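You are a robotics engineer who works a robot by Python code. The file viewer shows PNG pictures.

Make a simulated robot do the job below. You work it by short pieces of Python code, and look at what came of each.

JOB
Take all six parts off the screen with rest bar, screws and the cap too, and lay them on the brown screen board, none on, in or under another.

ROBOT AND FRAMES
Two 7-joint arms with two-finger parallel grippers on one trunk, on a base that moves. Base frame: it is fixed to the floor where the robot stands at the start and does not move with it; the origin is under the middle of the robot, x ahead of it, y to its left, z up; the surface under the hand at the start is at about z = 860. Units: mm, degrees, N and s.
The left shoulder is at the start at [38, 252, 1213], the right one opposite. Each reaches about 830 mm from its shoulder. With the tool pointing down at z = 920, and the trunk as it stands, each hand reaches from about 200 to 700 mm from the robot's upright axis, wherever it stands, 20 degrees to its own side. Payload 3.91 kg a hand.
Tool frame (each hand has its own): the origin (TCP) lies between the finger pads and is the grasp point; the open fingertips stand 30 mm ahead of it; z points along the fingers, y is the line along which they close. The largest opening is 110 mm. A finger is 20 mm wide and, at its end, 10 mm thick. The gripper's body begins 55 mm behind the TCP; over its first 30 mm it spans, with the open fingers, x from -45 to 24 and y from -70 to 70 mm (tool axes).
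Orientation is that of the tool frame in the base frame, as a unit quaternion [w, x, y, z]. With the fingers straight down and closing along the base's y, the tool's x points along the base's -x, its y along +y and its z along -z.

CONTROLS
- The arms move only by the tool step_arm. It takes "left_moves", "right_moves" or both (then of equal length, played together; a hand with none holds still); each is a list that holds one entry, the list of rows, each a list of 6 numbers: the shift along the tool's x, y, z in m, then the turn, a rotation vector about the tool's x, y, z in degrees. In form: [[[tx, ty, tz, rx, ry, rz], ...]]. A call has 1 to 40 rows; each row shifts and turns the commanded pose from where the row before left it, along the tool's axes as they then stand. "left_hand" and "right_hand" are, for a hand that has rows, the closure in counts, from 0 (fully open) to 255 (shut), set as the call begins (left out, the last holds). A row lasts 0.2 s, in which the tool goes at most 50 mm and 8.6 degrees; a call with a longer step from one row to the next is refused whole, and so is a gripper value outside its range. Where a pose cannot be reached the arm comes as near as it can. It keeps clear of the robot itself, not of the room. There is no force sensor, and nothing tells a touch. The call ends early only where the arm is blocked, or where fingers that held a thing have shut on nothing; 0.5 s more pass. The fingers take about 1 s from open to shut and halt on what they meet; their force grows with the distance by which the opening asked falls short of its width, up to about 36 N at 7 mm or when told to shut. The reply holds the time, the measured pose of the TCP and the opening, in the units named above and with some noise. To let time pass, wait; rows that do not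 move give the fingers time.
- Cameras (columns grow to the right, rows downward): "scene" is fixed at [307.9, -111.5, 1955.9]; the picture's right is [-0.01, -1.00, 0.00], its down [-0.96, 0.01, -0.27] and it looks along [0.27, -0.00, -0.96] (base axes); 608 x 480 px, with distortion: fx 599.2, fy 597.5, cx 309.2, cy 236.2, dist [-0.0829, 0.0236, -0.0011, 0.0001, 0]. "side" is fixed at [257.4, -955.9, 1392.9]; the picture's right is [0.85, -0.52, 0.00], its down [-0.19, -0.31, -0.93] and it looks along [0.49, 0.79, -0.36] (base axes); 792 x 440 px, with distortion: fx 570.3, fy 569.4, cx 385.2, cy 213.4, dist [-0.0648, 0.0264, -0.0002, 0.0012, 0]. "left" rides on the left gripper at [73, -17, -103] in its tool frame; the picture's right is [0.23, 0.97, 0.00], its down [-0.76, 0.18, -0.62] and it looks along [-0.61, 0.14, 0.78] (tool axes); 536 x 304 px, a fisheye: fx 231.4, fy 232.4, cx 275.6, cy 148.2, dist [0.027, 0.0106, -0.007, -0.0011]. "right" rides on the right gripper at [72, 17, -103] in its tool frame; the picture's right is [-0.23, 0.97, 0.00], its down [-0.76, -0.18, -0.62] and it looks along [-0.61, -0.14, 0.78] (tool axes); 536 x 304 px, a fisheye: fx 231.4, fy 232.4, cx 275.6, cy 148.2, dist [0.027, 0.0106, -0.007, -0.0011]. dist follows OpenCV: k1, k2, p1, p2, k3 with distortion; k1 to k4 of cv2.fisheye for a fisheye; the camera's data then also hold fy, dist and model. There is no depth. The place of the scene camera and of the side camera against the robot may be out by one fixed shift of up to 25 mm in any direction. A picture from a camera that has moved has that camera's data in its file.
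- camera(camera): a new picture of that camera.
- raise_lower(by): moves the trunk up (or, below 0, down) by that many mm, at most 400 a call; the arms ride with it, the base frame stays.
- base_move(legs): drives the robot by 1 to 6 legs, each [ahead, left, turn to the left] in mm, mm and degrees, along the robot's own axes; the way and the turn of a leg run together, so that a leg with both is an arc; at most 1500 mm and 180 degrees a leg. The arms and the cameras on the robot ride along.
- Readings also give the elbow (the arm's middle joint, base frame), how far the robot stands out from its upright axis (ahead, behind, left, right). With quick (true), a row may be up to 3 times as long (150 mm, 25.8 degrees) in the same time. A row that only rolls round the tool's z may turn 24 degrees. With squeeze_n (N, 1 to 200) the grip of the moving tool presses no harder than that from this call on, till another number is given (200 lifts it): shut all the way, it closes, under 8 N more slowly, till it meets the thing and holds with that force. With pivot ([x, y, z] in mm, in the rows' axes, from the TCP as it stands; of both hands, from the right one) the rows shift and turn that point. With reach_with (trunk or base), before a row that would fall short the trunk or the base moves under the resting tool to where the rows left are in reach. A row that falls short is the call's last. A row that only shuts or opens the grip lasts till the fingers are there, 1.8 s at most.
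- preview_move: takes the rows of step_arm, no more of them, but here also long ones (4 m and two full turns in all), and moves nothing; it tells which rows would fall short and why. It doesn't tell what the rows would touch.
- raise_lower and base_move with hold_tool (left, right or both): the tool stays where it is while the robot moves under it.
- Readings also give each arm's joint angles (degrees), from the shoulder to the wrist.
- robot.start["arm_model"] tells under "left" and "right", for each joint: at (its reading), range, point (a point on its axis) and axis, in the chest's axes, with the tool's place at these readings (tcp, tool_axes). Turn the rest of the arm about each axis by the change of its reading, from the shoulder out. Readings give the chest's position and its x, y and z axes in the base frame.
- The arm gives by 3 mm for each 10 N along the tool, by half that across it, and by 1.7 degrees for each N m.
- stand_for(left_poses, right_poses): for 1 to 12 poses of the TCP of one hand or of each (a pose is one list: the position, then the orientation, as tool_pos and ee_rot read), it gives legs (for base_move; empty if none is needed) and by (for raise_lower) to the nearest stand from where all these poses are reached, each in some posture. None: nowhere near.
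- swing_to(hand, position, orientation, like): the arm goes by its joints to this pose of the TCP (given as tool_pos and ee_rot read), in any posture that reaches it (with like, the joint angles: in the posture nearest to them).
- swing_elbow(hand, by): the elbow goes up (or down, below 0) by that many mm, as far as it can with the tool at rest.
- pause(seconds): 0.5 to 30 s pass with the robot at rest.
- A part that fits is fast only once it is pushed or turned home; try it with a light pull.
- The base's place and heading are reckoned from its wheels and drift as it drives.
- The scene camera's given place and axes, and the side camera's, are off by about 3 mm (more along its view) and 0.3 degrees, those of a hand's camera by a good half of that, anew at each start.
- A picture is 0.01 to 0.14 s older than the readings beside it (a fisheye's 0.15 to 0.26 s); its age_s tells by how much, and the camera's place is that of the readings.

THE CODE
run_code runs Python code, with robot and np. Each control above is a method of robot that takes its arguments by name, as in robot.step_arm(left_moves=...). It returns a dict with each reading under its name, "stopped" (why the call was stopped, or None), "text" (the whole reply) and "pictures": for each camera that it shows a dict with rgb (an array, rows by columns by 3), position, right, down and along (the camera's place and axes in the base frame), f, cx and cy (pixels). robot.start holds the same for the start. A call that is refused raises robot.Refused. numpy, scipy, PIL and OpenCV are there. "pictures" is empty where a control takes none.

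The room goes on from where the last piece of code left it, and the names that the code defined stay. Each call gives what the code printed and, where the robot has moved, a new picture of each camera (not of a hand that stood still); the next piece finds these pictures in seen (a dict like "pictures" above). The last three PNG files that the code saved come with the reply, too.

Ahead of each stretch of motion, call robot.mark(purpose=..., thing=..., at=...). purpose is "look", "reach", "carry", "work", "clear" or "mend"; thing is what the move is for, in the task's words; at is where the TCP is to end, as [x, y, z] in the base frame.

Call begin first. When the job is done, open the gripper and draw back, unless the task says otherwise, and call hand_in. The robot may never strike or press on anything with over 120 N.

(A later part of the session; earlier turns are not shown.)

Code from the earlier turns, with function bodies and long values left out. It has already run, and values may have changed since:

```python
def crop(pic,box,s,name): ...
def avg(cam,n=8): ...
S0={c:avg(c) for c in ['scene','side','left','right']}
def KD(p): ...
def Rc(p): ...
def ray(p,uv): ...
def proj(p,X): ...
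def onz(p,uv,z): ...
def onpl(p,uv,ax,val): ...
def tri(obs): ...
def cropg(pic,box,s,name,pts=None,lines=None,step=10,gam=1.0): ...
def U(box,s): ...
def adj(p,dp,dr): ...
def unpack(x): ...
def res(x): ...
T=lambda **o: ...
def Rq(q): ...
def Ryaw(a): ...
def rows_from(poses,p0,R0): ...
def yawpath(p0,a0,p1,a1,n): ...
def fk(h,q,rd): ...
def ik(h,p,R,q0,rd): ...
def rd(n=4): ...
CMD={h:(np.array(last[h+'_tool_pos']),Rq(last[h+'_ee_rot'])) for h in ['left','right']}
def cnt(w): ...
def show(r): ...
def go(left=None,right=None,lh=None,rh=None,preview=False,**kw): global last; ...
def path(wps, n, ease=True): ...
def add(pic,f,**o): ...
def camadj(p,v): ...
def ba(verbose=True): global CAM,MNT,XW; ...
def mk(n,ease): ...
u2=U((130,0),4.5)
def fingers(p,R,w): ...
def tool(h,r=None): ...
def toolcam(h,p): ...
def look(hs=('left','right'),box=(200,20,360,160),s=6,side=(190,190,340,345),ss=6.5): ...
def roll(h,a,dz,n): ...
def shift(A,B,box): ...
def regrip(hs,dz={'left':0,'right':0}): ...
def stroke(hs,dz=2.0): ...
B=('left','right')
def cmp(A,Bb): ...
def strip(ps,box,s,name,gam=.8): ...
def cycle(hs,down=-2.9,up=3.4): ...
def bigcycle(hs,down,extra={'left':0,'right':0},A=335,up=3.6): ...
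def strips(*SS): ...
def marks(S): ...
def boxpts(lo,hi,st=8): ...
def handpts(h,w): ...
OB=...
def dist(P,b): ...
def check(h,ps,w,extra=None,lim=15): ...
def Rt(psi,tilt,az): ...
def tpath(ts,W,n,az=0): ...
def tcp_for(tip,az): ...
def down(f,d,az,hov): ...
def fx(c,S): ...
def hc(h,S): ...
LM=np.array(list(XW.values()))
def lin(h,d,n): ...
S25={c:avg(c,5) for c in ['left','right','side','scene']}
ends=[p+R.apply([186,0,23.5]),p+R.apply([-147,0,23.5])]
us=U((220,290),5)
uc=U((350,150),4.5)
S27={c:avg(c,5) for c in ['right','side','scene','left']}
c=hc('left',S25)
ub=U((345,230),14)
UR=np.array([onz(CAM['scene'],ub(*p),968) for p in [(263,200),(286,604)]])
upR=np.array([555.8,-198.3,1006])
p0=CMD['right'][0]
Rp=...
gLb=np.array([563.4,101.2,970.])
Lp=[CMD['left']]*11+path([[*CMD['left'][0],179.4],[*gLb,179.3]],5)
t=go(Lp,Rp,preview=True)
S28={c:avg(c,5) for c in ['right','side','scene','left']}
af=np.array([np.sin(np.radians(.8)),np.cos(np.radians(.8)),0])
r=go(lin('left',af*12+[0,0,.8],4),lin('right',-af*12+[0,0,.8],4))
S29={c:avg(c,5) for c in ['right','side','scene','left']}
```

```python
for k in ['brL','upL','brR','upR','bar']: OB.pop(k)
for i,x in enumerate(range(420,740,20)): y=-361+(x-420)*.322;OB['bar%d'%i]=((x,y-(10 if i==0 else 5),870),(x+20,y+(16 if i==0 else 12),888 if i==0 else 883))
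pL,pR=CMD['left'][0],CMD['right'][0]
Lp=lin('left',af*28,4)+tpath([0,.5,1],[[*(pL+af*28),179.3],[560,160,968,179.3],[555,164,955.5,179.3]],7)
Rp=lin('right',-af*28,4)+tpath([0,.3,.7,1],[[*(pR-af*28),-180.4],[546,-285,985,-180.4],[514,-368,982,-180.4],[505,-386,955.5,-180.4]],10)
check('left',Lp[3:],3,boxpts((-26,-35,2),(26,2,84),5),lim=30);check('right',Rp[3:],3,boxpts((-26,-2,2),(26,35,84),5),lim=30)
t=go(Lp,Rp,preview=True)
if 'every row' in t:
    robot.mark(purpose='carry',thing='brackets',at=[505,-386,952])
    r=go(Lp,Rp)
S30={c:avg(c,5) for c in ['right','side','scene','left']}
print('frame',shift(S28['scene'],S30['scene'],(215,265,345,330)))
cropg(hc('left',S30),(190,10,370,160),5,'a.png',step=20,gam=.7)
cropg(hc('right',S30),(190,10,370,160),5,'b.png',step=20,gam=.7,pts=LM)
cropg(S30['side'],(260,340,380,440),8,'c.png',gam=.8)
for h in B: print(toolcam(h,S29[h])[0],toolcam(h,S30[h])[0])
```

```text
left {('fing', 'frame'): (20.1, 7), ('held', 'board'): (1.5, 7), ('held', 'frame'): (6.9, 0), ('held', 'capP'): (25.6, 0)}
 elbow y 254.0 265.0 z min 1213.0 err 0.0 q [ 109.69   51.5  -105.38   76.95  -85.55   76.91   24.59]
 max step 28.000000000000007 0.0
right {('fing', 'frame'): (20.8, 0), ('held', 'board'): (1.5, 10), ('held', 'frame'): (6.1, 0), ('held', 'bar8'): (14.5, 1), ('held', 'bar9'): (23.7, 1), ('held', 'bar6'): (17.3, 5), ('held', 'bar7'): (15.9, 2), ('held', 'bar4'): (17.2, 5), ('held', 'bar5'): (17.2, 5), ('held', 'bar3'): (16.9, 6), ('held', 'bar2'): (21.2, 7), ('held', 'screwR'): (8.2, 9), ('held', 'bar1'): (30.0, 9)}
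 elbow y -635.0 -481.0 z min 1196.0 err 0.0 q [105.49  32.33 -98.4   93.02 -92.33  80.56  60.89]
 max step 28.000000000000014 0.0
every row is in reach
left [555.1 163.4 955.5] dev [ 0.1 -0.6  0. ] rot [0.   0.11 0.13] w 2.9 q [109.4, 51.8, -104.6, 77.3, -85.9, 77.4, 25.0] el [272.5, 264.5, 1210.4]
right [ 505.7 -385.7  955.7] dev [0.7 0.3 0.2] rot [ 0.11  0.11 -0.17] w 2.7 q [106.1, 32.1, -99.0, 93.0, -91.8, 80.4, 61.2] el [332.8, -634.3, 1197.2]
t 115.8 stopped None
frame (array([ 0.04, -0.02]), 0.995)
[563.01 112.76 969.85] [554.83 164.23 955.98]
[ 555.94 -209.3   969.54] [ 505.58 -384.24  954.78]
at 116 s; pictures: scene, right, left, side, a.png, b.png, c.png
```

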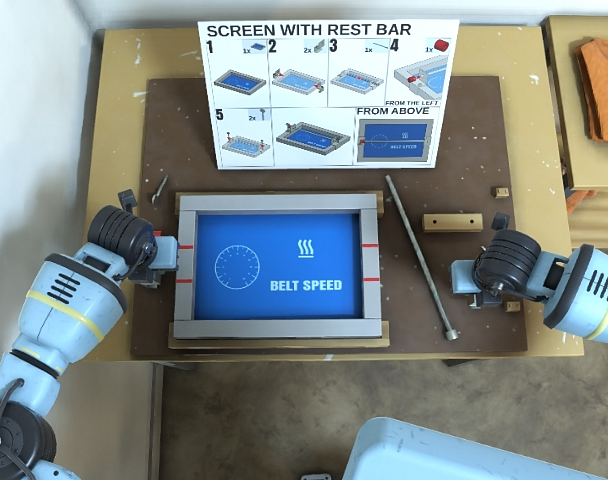

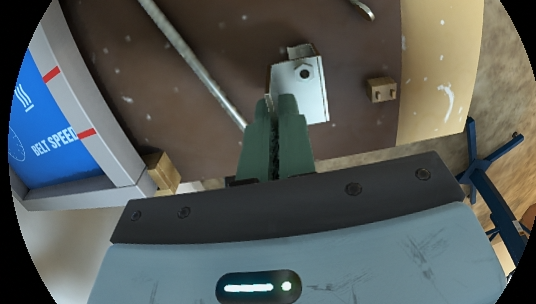

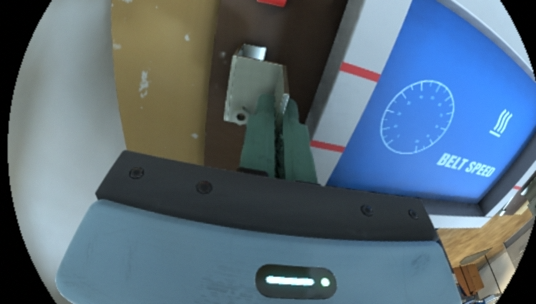

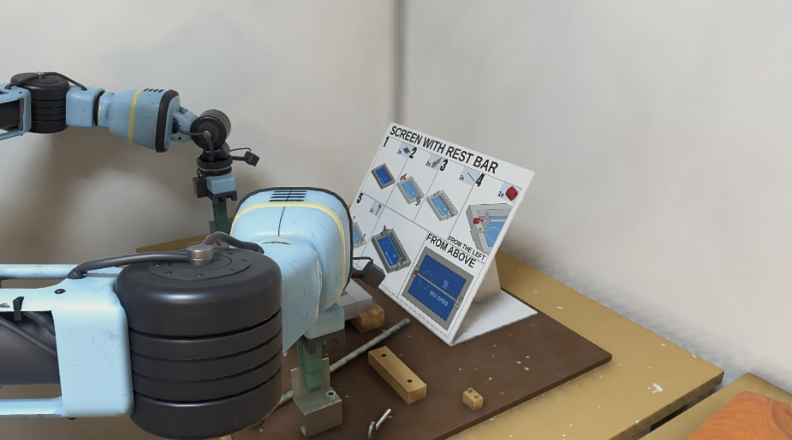

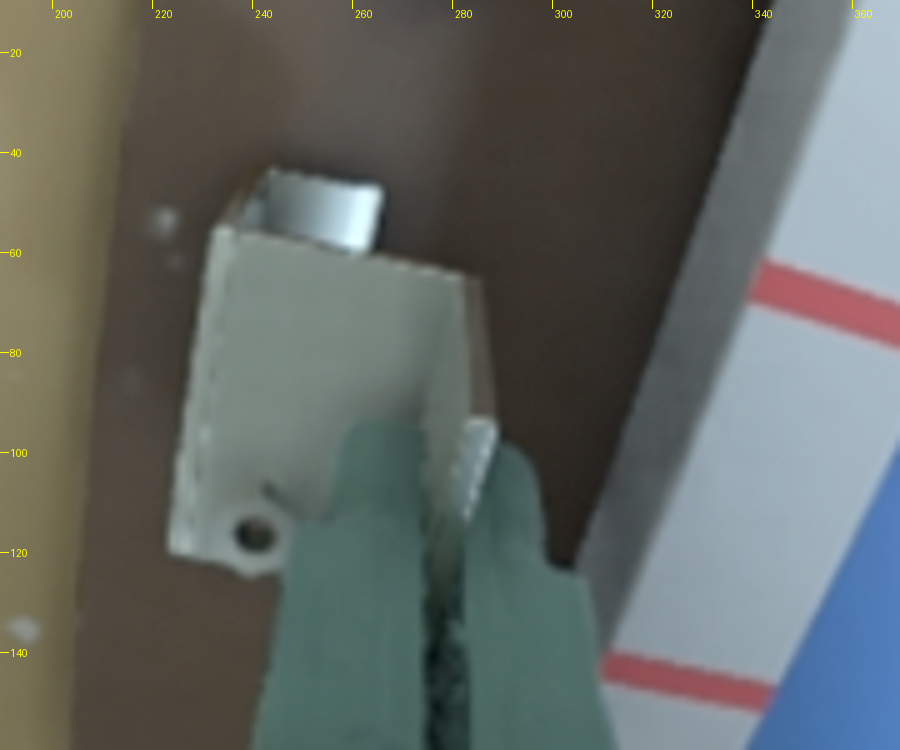

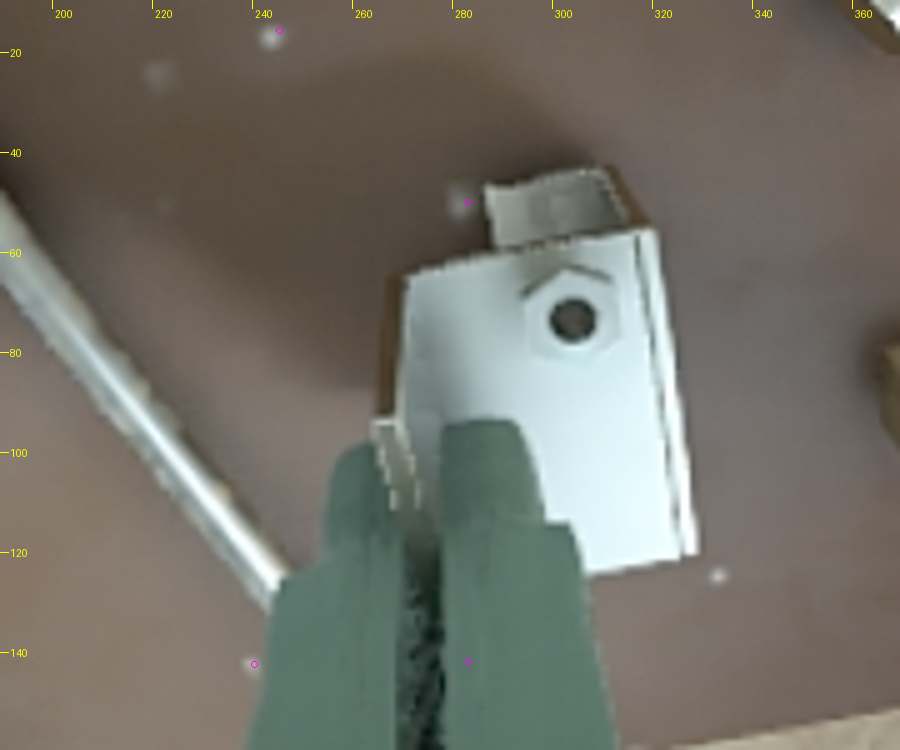

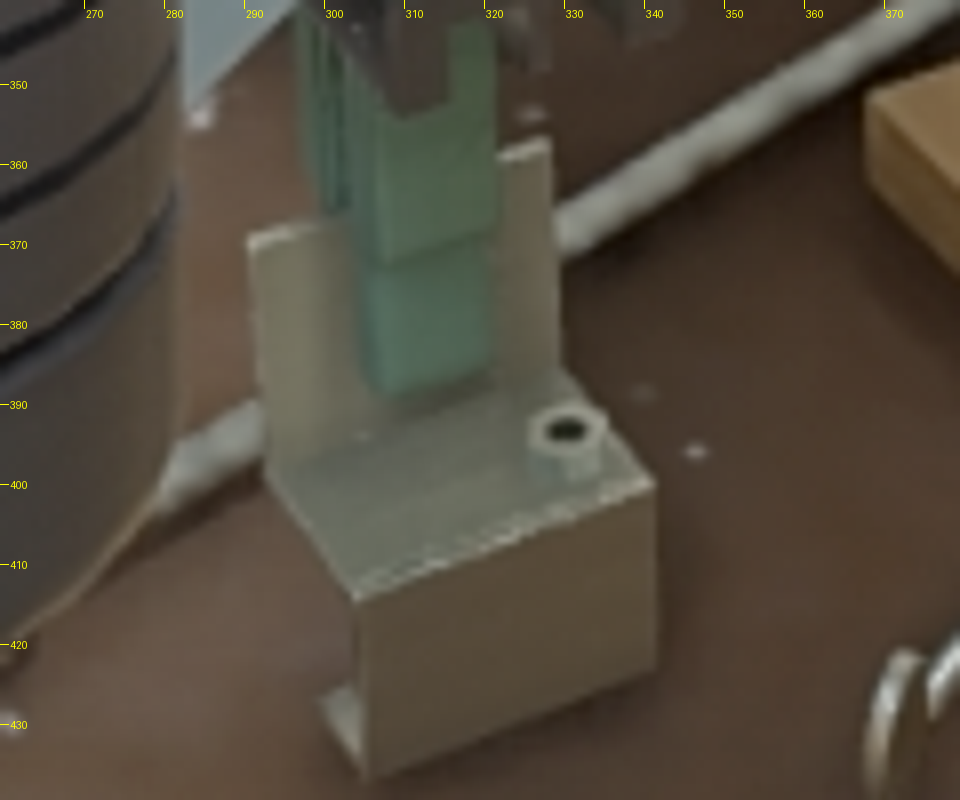

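```python
u5=U((260,340),8);cs=CAM['side']
x0=onpl(cs,u5(250,238),1,-384.5)[0];print(x0)
for n_,p in dict(up_top=(250,238),up_bot=(268,478),web_top=(356,597),web_bot=(366,782),fl_tip=(319,703)).items(): print(n_,onpl(cs,u5(*p),0,x0))
u6=U((190,10),5)
for h,pts in [('right',dict(up_top_in=(372,421),up_top_out=(396,420),up_bot_in=(388,279),up_bot_out=(408,275),web_top_out=(657,230),web_top_in=(638,233),web_bot=(613,165),web_bot_in=(600,170),fl_tip=(484,186))),('left',dict(up_top_in=(498,421),up_top_out=(471,418),up_bot_in=(482,278),up_bot_out=(464,274),web_top_out=(214,228),web_bot=(262,167),web_bot_in=(271,170),fl_tip=(383,186)))]:
    c=hc(h,S30);xx=CMD[h][0][0]+26
    for n_,p in pts.items():
        z={'up_top':953,'up_bot':909.5,'web_to':909.5,'web_bo':873.5,'fl_tip':874.5}[n_[:6]];print(h,n_,onz(c,u6(*p),z))
```

```text
479.2313085037541
up_top [ 479.23 -384.5   952.86]
up_bot [ 479.23 -384.04  905.68]
web_top [ 479.23 -418.13  906.68]
web_bot [ 479.23 -416.71  868.52]
fl_tip [ 479.23 -398.93  870.86]
right up_top_in [ 530.18 -382.37  953.  ]
right up_top_out [ 529.71 -384.69  953.  ]
right up_bot_in [ 530.44 -382.71  909.5 ]
right up_bot_out [ 530.34 -385.39  909.5 ]
right web_top_out [ 529.29 -418.49  909.5 ]
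right web_top_in [ 529.37 -415.95  909.5 ]
right web_bot [ 529.89 -417.96  873.5 ]
right web_bot_in [ 529.5  -415.78  873.5 ]
right fl_tip [ 531.08 -397.32  874.5 ]
left up_top_in [581.69 162.96 953.  ]
left up_top_out [581.41 165.7  953.  ]
left up_bot_in [582.08 162.9  909.5 ]
left up_bot_out [582.09 165.37 909.5 ]
left web_top_out [581.87 199.09 909.5 ]
left web_bot [581.83 197.29 873.5 ]
left web_bot_in [581.6  195.78 873.5 ]
left fl_tip [582.68 177.72 874.5 ]
at 116 s; pictures: none, as the robot has not moved
```

```python
r=go(lin('left',[0,0,-2.3],2),lin('right',[0,0,-2],2))
S31={c:avg(c,5) for c in ['right','side','left']}
robot.mark(purpose='clear',thing='brackets',at=[505,-386,1060])
r=go([CMD['left']]*4,[CMD['right']]*4,lh=cnt(14),rh=cnt(14))
S32={c:avg(c,5) for c in ['right','side','left']}
strip([S['left'] for S in (S30,S31,S32)],(215,30,315,175),5,'a.png')
strip([S['right'] for S in (S30,S31,S32)],(240,30,340,175),5,'b.png')
strip([S['side'] for S in (S30,S31,S32)],(280,345,350,440),7,'c.png')
```

```text
left [554.8 163.  952. ] dev [-0.2 -1.  -1.2] rot [0.   0.11 0.13] w 2.9 q [109.1, 51.6, -104.7, 77.1, -86.0, 77.1, 24.9] el [271.3, 268.6, 1208.4]
right [ 504.1 -385.1  954.2] dev [-0.9  0.9  0.7] rot [ 0.11  0.11 -0.17] w 2.7 q [105.8, 32.1, -99.1, 93.0, -92.0, 80.2, 61.2] el [332.3, -631.2, 1195.9]
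t 116.5 stopped None
left [555.1 163.8 952.5] dev [ 0.1 -0.2 -0.7] rot [0.   0.11 0.13] w 13.7 q [109.1, 51.6, -104.6, 77.1, -86.0, 77.2, 24.9] el [271.3, 268.6, 1208.4]
right [ 504.1 -385.2  954.1] dev [-0.9  0.8  0.6] rot [ 0.11  0.11 -0.17] w 13.9 q [105.8, 32.1, -99.1, 93.0, -92.0, 80.2, 61.2] el [331.9, -634.8, 1198.0]
t 117.7 stopped None
at 118 s; pictures: scene, right, left, side, a.png, b.png, c.png
```

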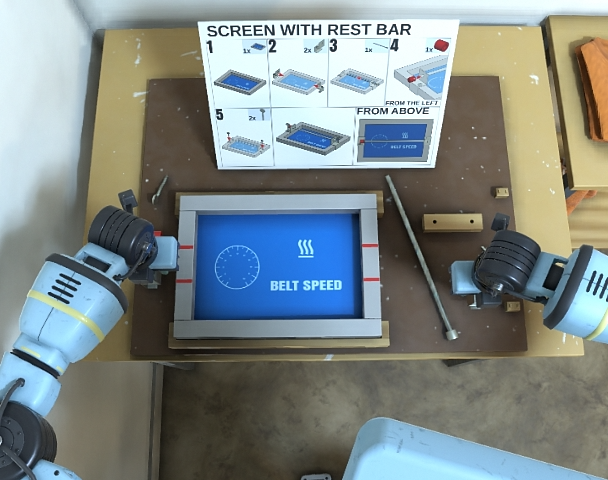

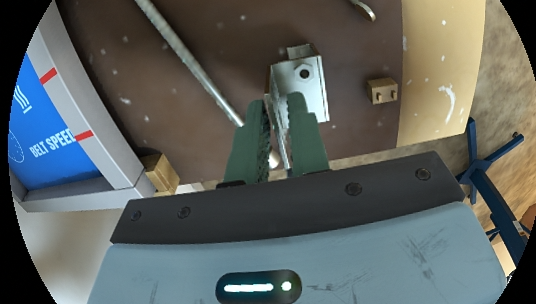

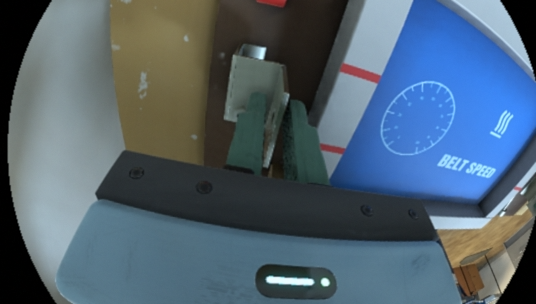

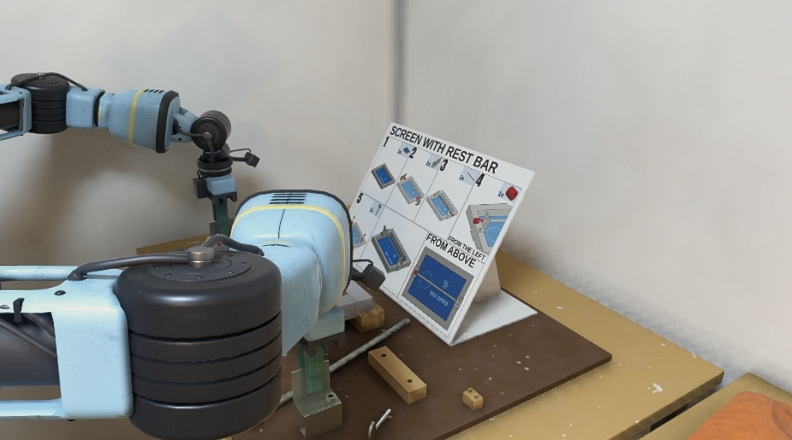

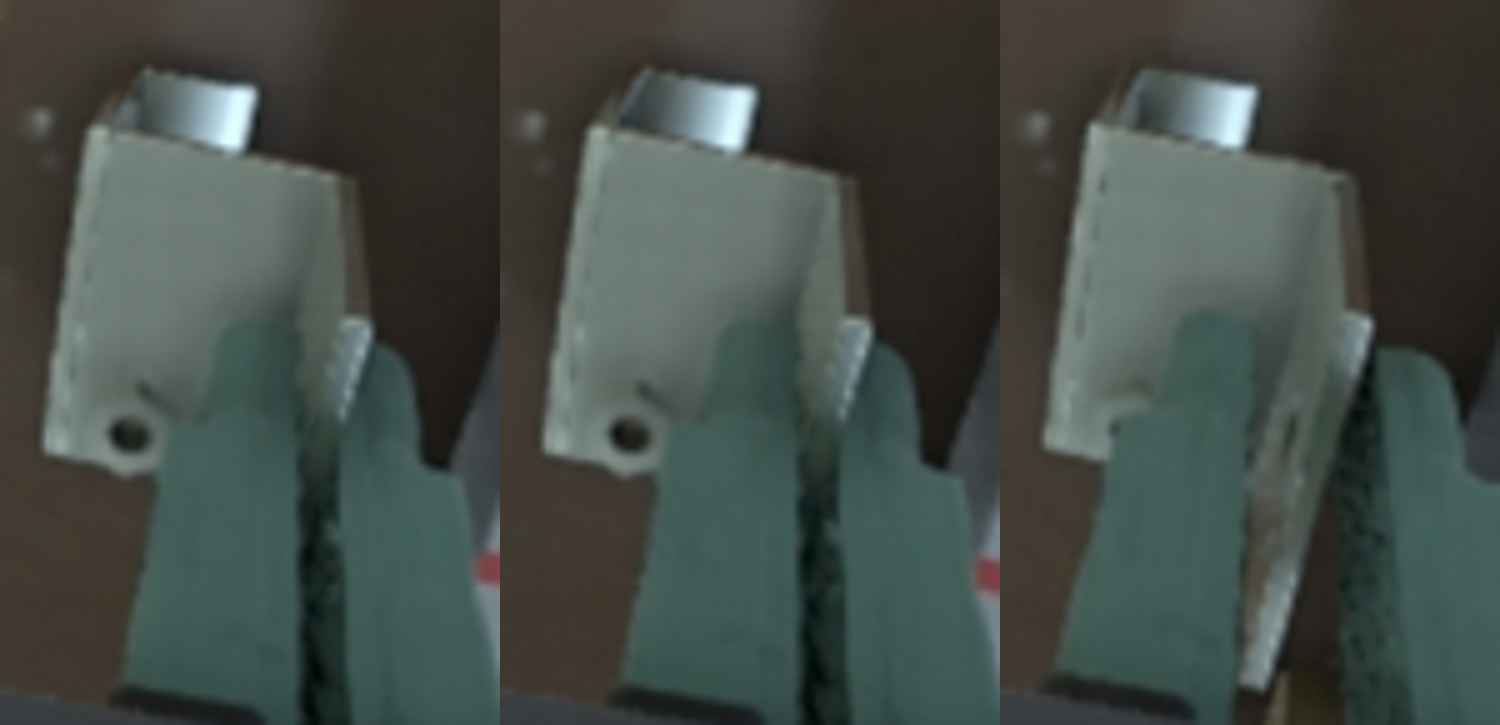

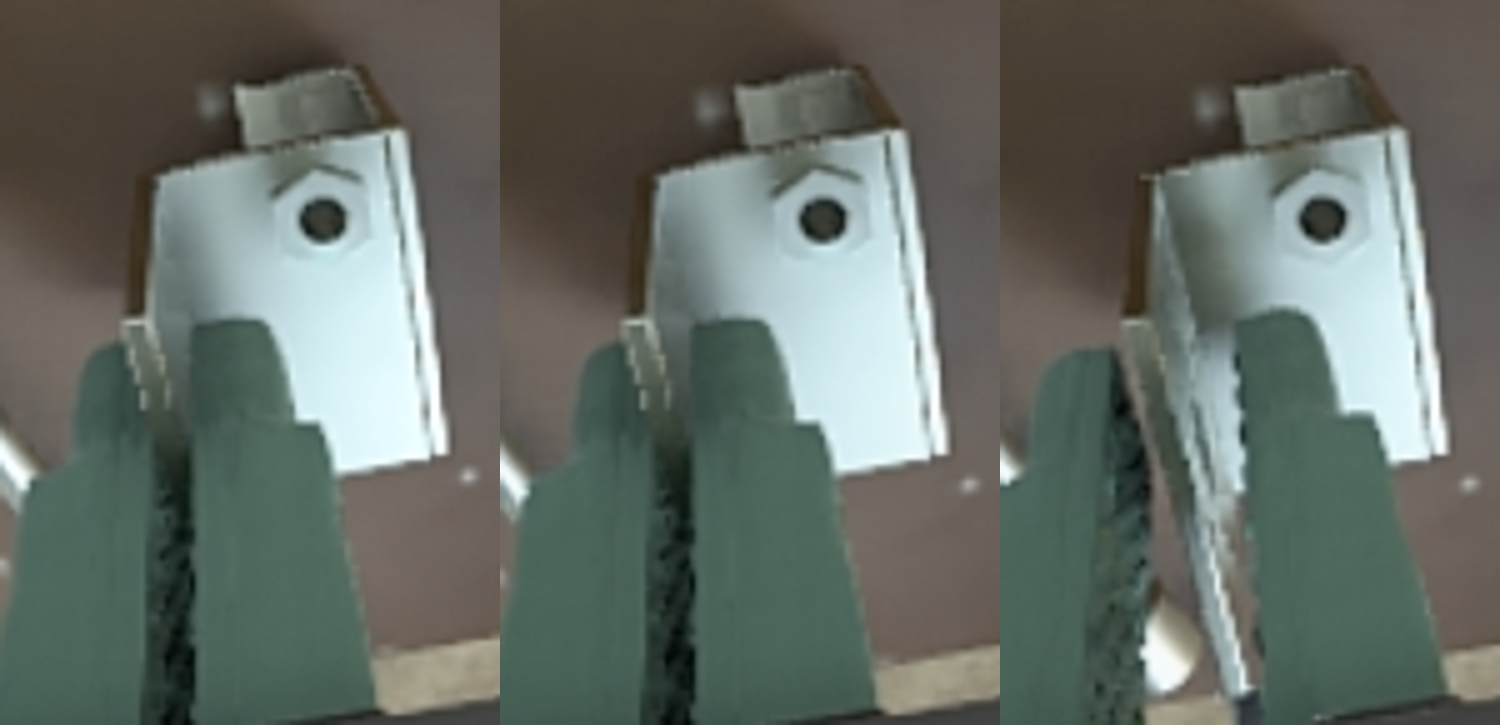

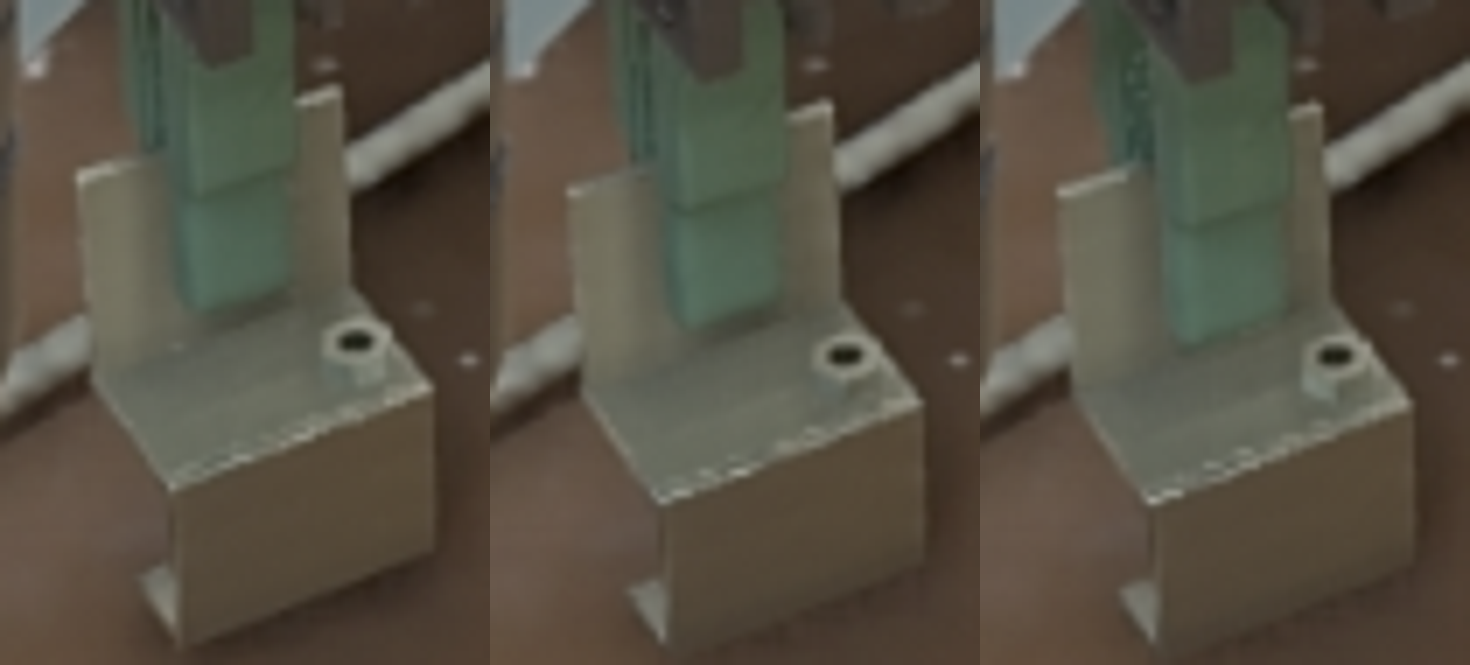

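```python
robot.mark(purpose='clear',thing='brackets',at=[490,-440,1120])
L1,R1=lin('left',[0,0,55],4),lin('right',[0,0,55],4)
L2=path([[*L1[-1][0],179.3],[555,150,1120,179.3]],5);R2=path([[*R1[-1][0],-180.4],[490,-440,1120,-180.4]],5)
check('left',L1+L2,32)
t=go(L1+L2,R1+R2,preview=True)
if 'every row' in t:
    r=go(L1,R1,lh=cnt(32),rh=cnt(32));r=go(L2,R2,lh=0,rh=0)
S33={c:avg(c,5) for c in ['right','side','left','scene']}
print('frame',shift(S0['scene'],S33['scene'],(200,268,275,345)),'sign',shift(S0['scene'],S33['scene'],(220,30,430,160)),'bar',shift(S30['scene'],S33['scene'],(425,300,465,345)))
cropg(S33['scene'],(110,140,550,370),3.3,'a.png',step=50,gam=.8)
cropg(S33['side'],(130,190,520,440),3.5,'b.png',step=50,gam=.8)
cropg(S33['left'],(190,0,370,120),7,'c.png',step=20,gam=.7)
```

```text
left {}
 elbow y 260.0 269.0 z min 1215.0 err 0.0 q [124.55  50.2  -99.89  76.57 -80.3   95.54  25.73]
 max step 27.942942596655794 0.0
every row is in reach
left [ 555.5  162.1 1007.8] dev [ 0.5 -1.9 -0.4] rot [0.   0.11 0.13] w 32.0 q [114.6, 52.4, -104.1, 78.5, -84.0, 82.8, 25.2] el [264.4, 269.4, 1235.3]
right [ 506.1 -385.8 1008.2] dev [ 1.1  0.2 -0.3] rot [ 0.11  0.11 -0.17] w 31.6 q [110.2, 32.8, -96.1, 94.0, -88.0, 85.3, 61.1] el [329.4, -636.5, 1224.0]
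t 119.0 stopped None
left [ 552.9  148.1 1119.9] dev [-2.1 -1.9 -0.1] rot [-0.11  0.    0.24] w 109.3 q [124.4, 50.8, -99.4, 77.6, -80.5, 95.7, 26.5] el [268.0, 260.3, 1275.8]
right [ 488.6 -437.5 1117.7] dev [-1.4  2.5 -2.3] rot [ 0.11 -0.11 -0.17] w 109.5 q [121.1, 41.2, -91.9, 98.2, -79.0, 95.3, 57.4] el [297.3, -679.1, 1273.0]
t 120.4 stopped None
frame (array([-0.72, -0.87]), 0.829) sign (array([ 0.01, -0.02]), 0.991) bar (array([-0.  , -0.01]), 0.997)
at 120 s; pictures: scene, right, left, side, a.png, b.png, c.png
```

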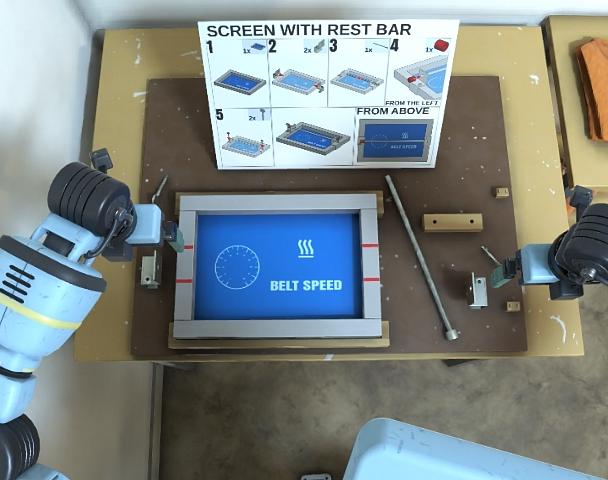

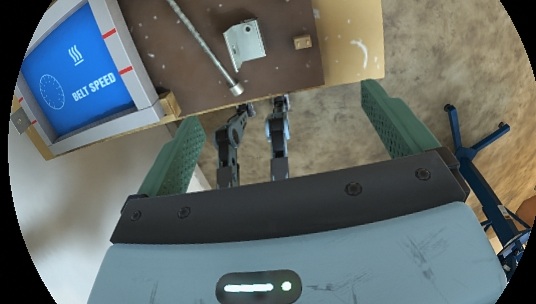

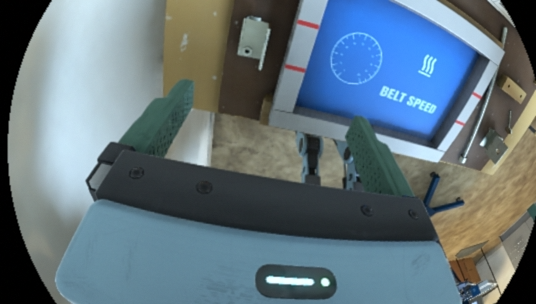

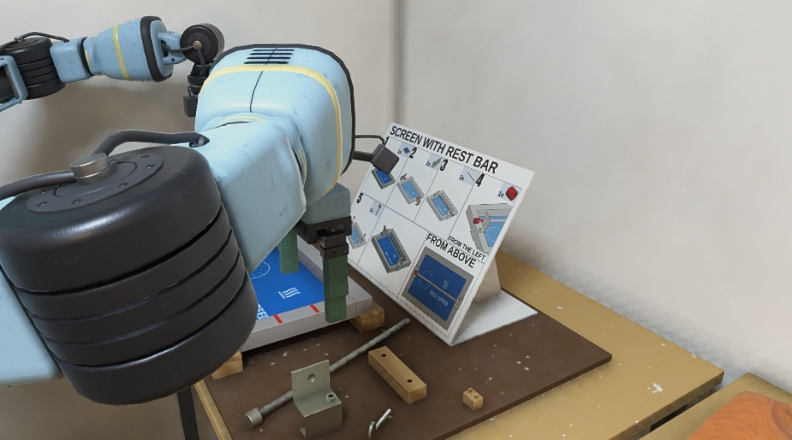

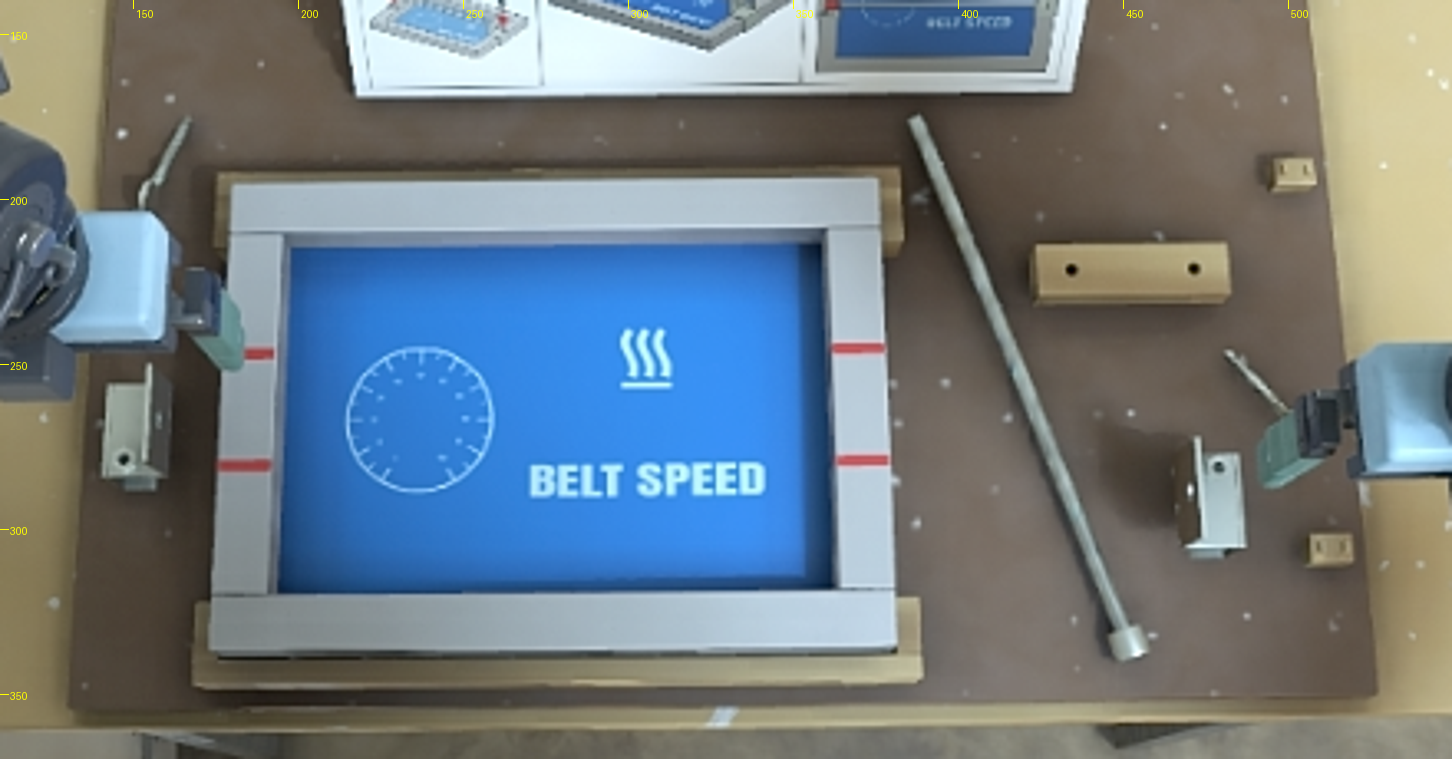

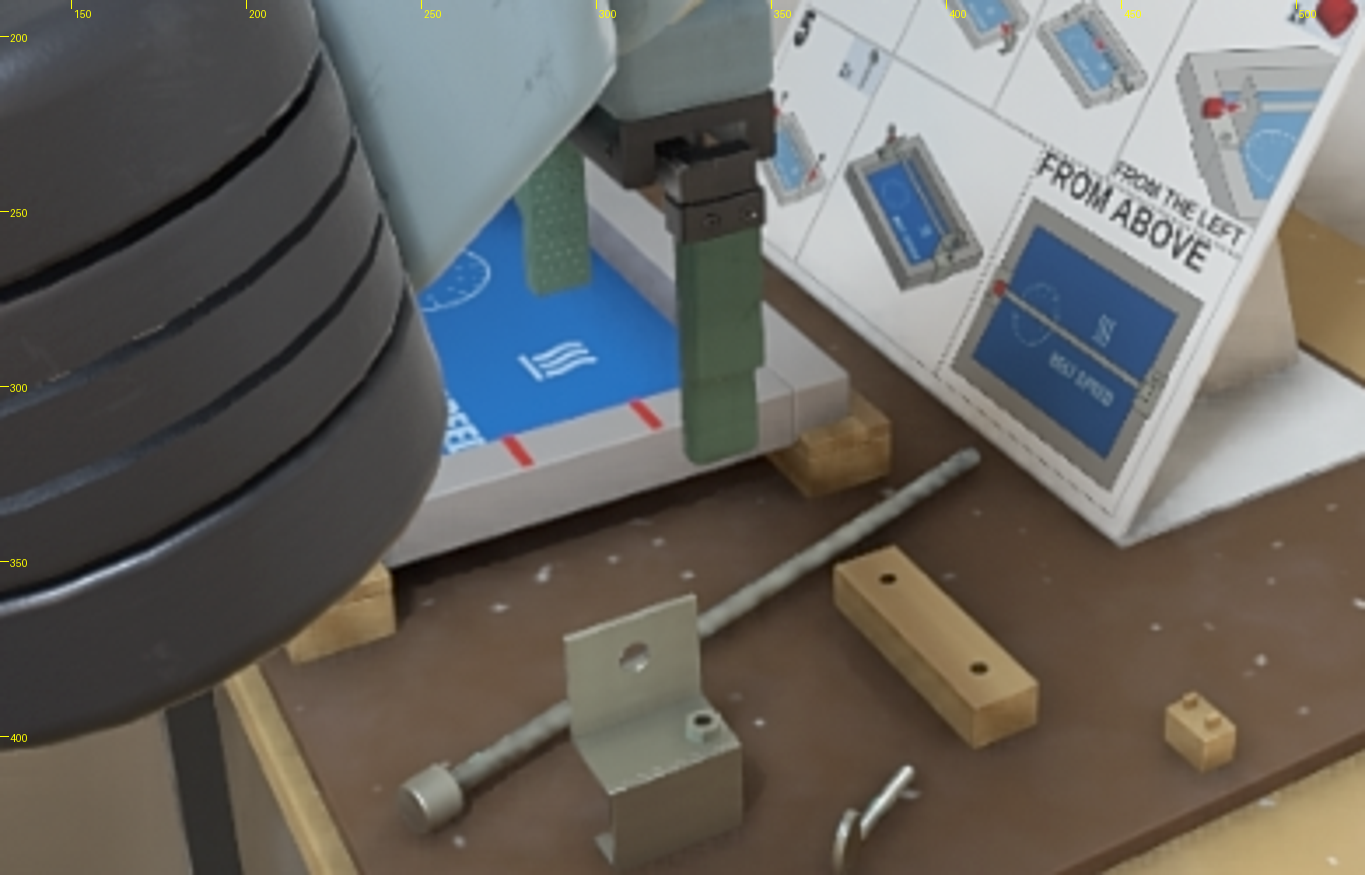

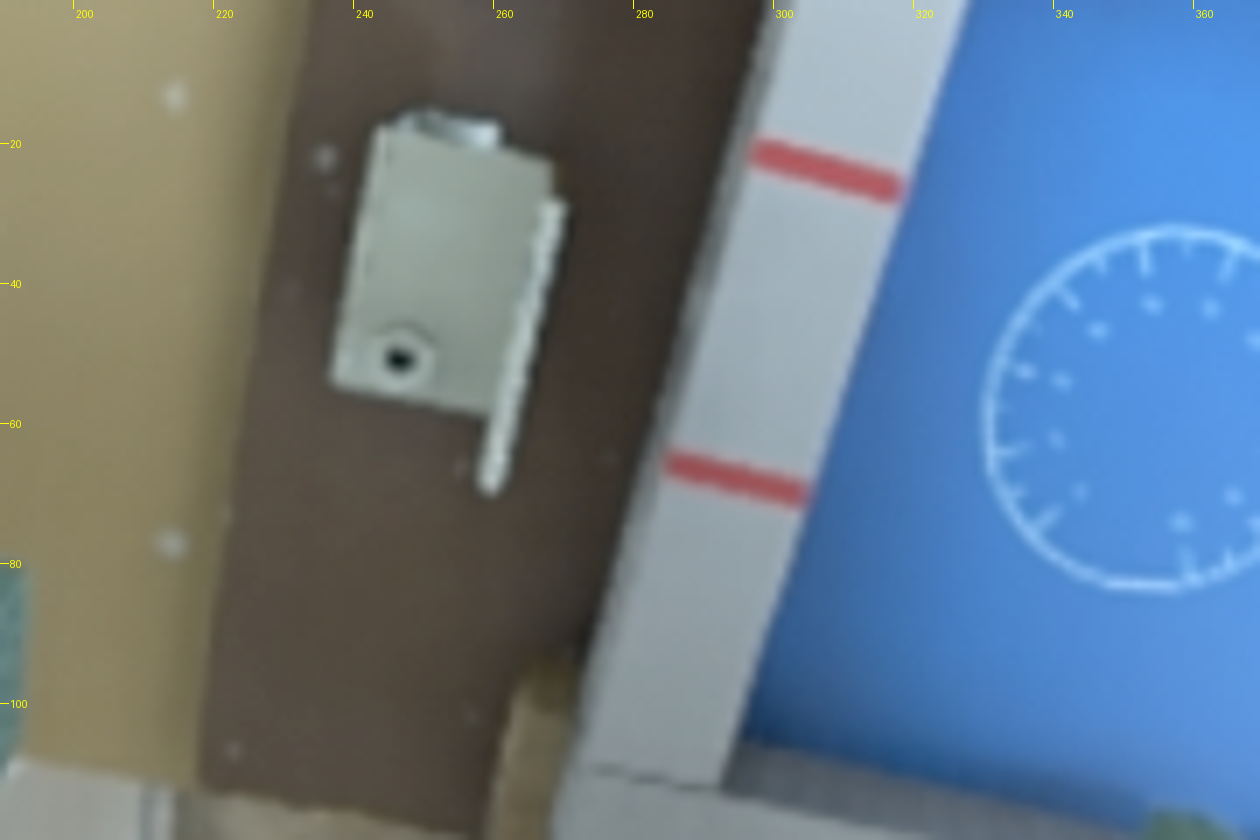

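Request:
hand_in()

```text
Handed in.
```

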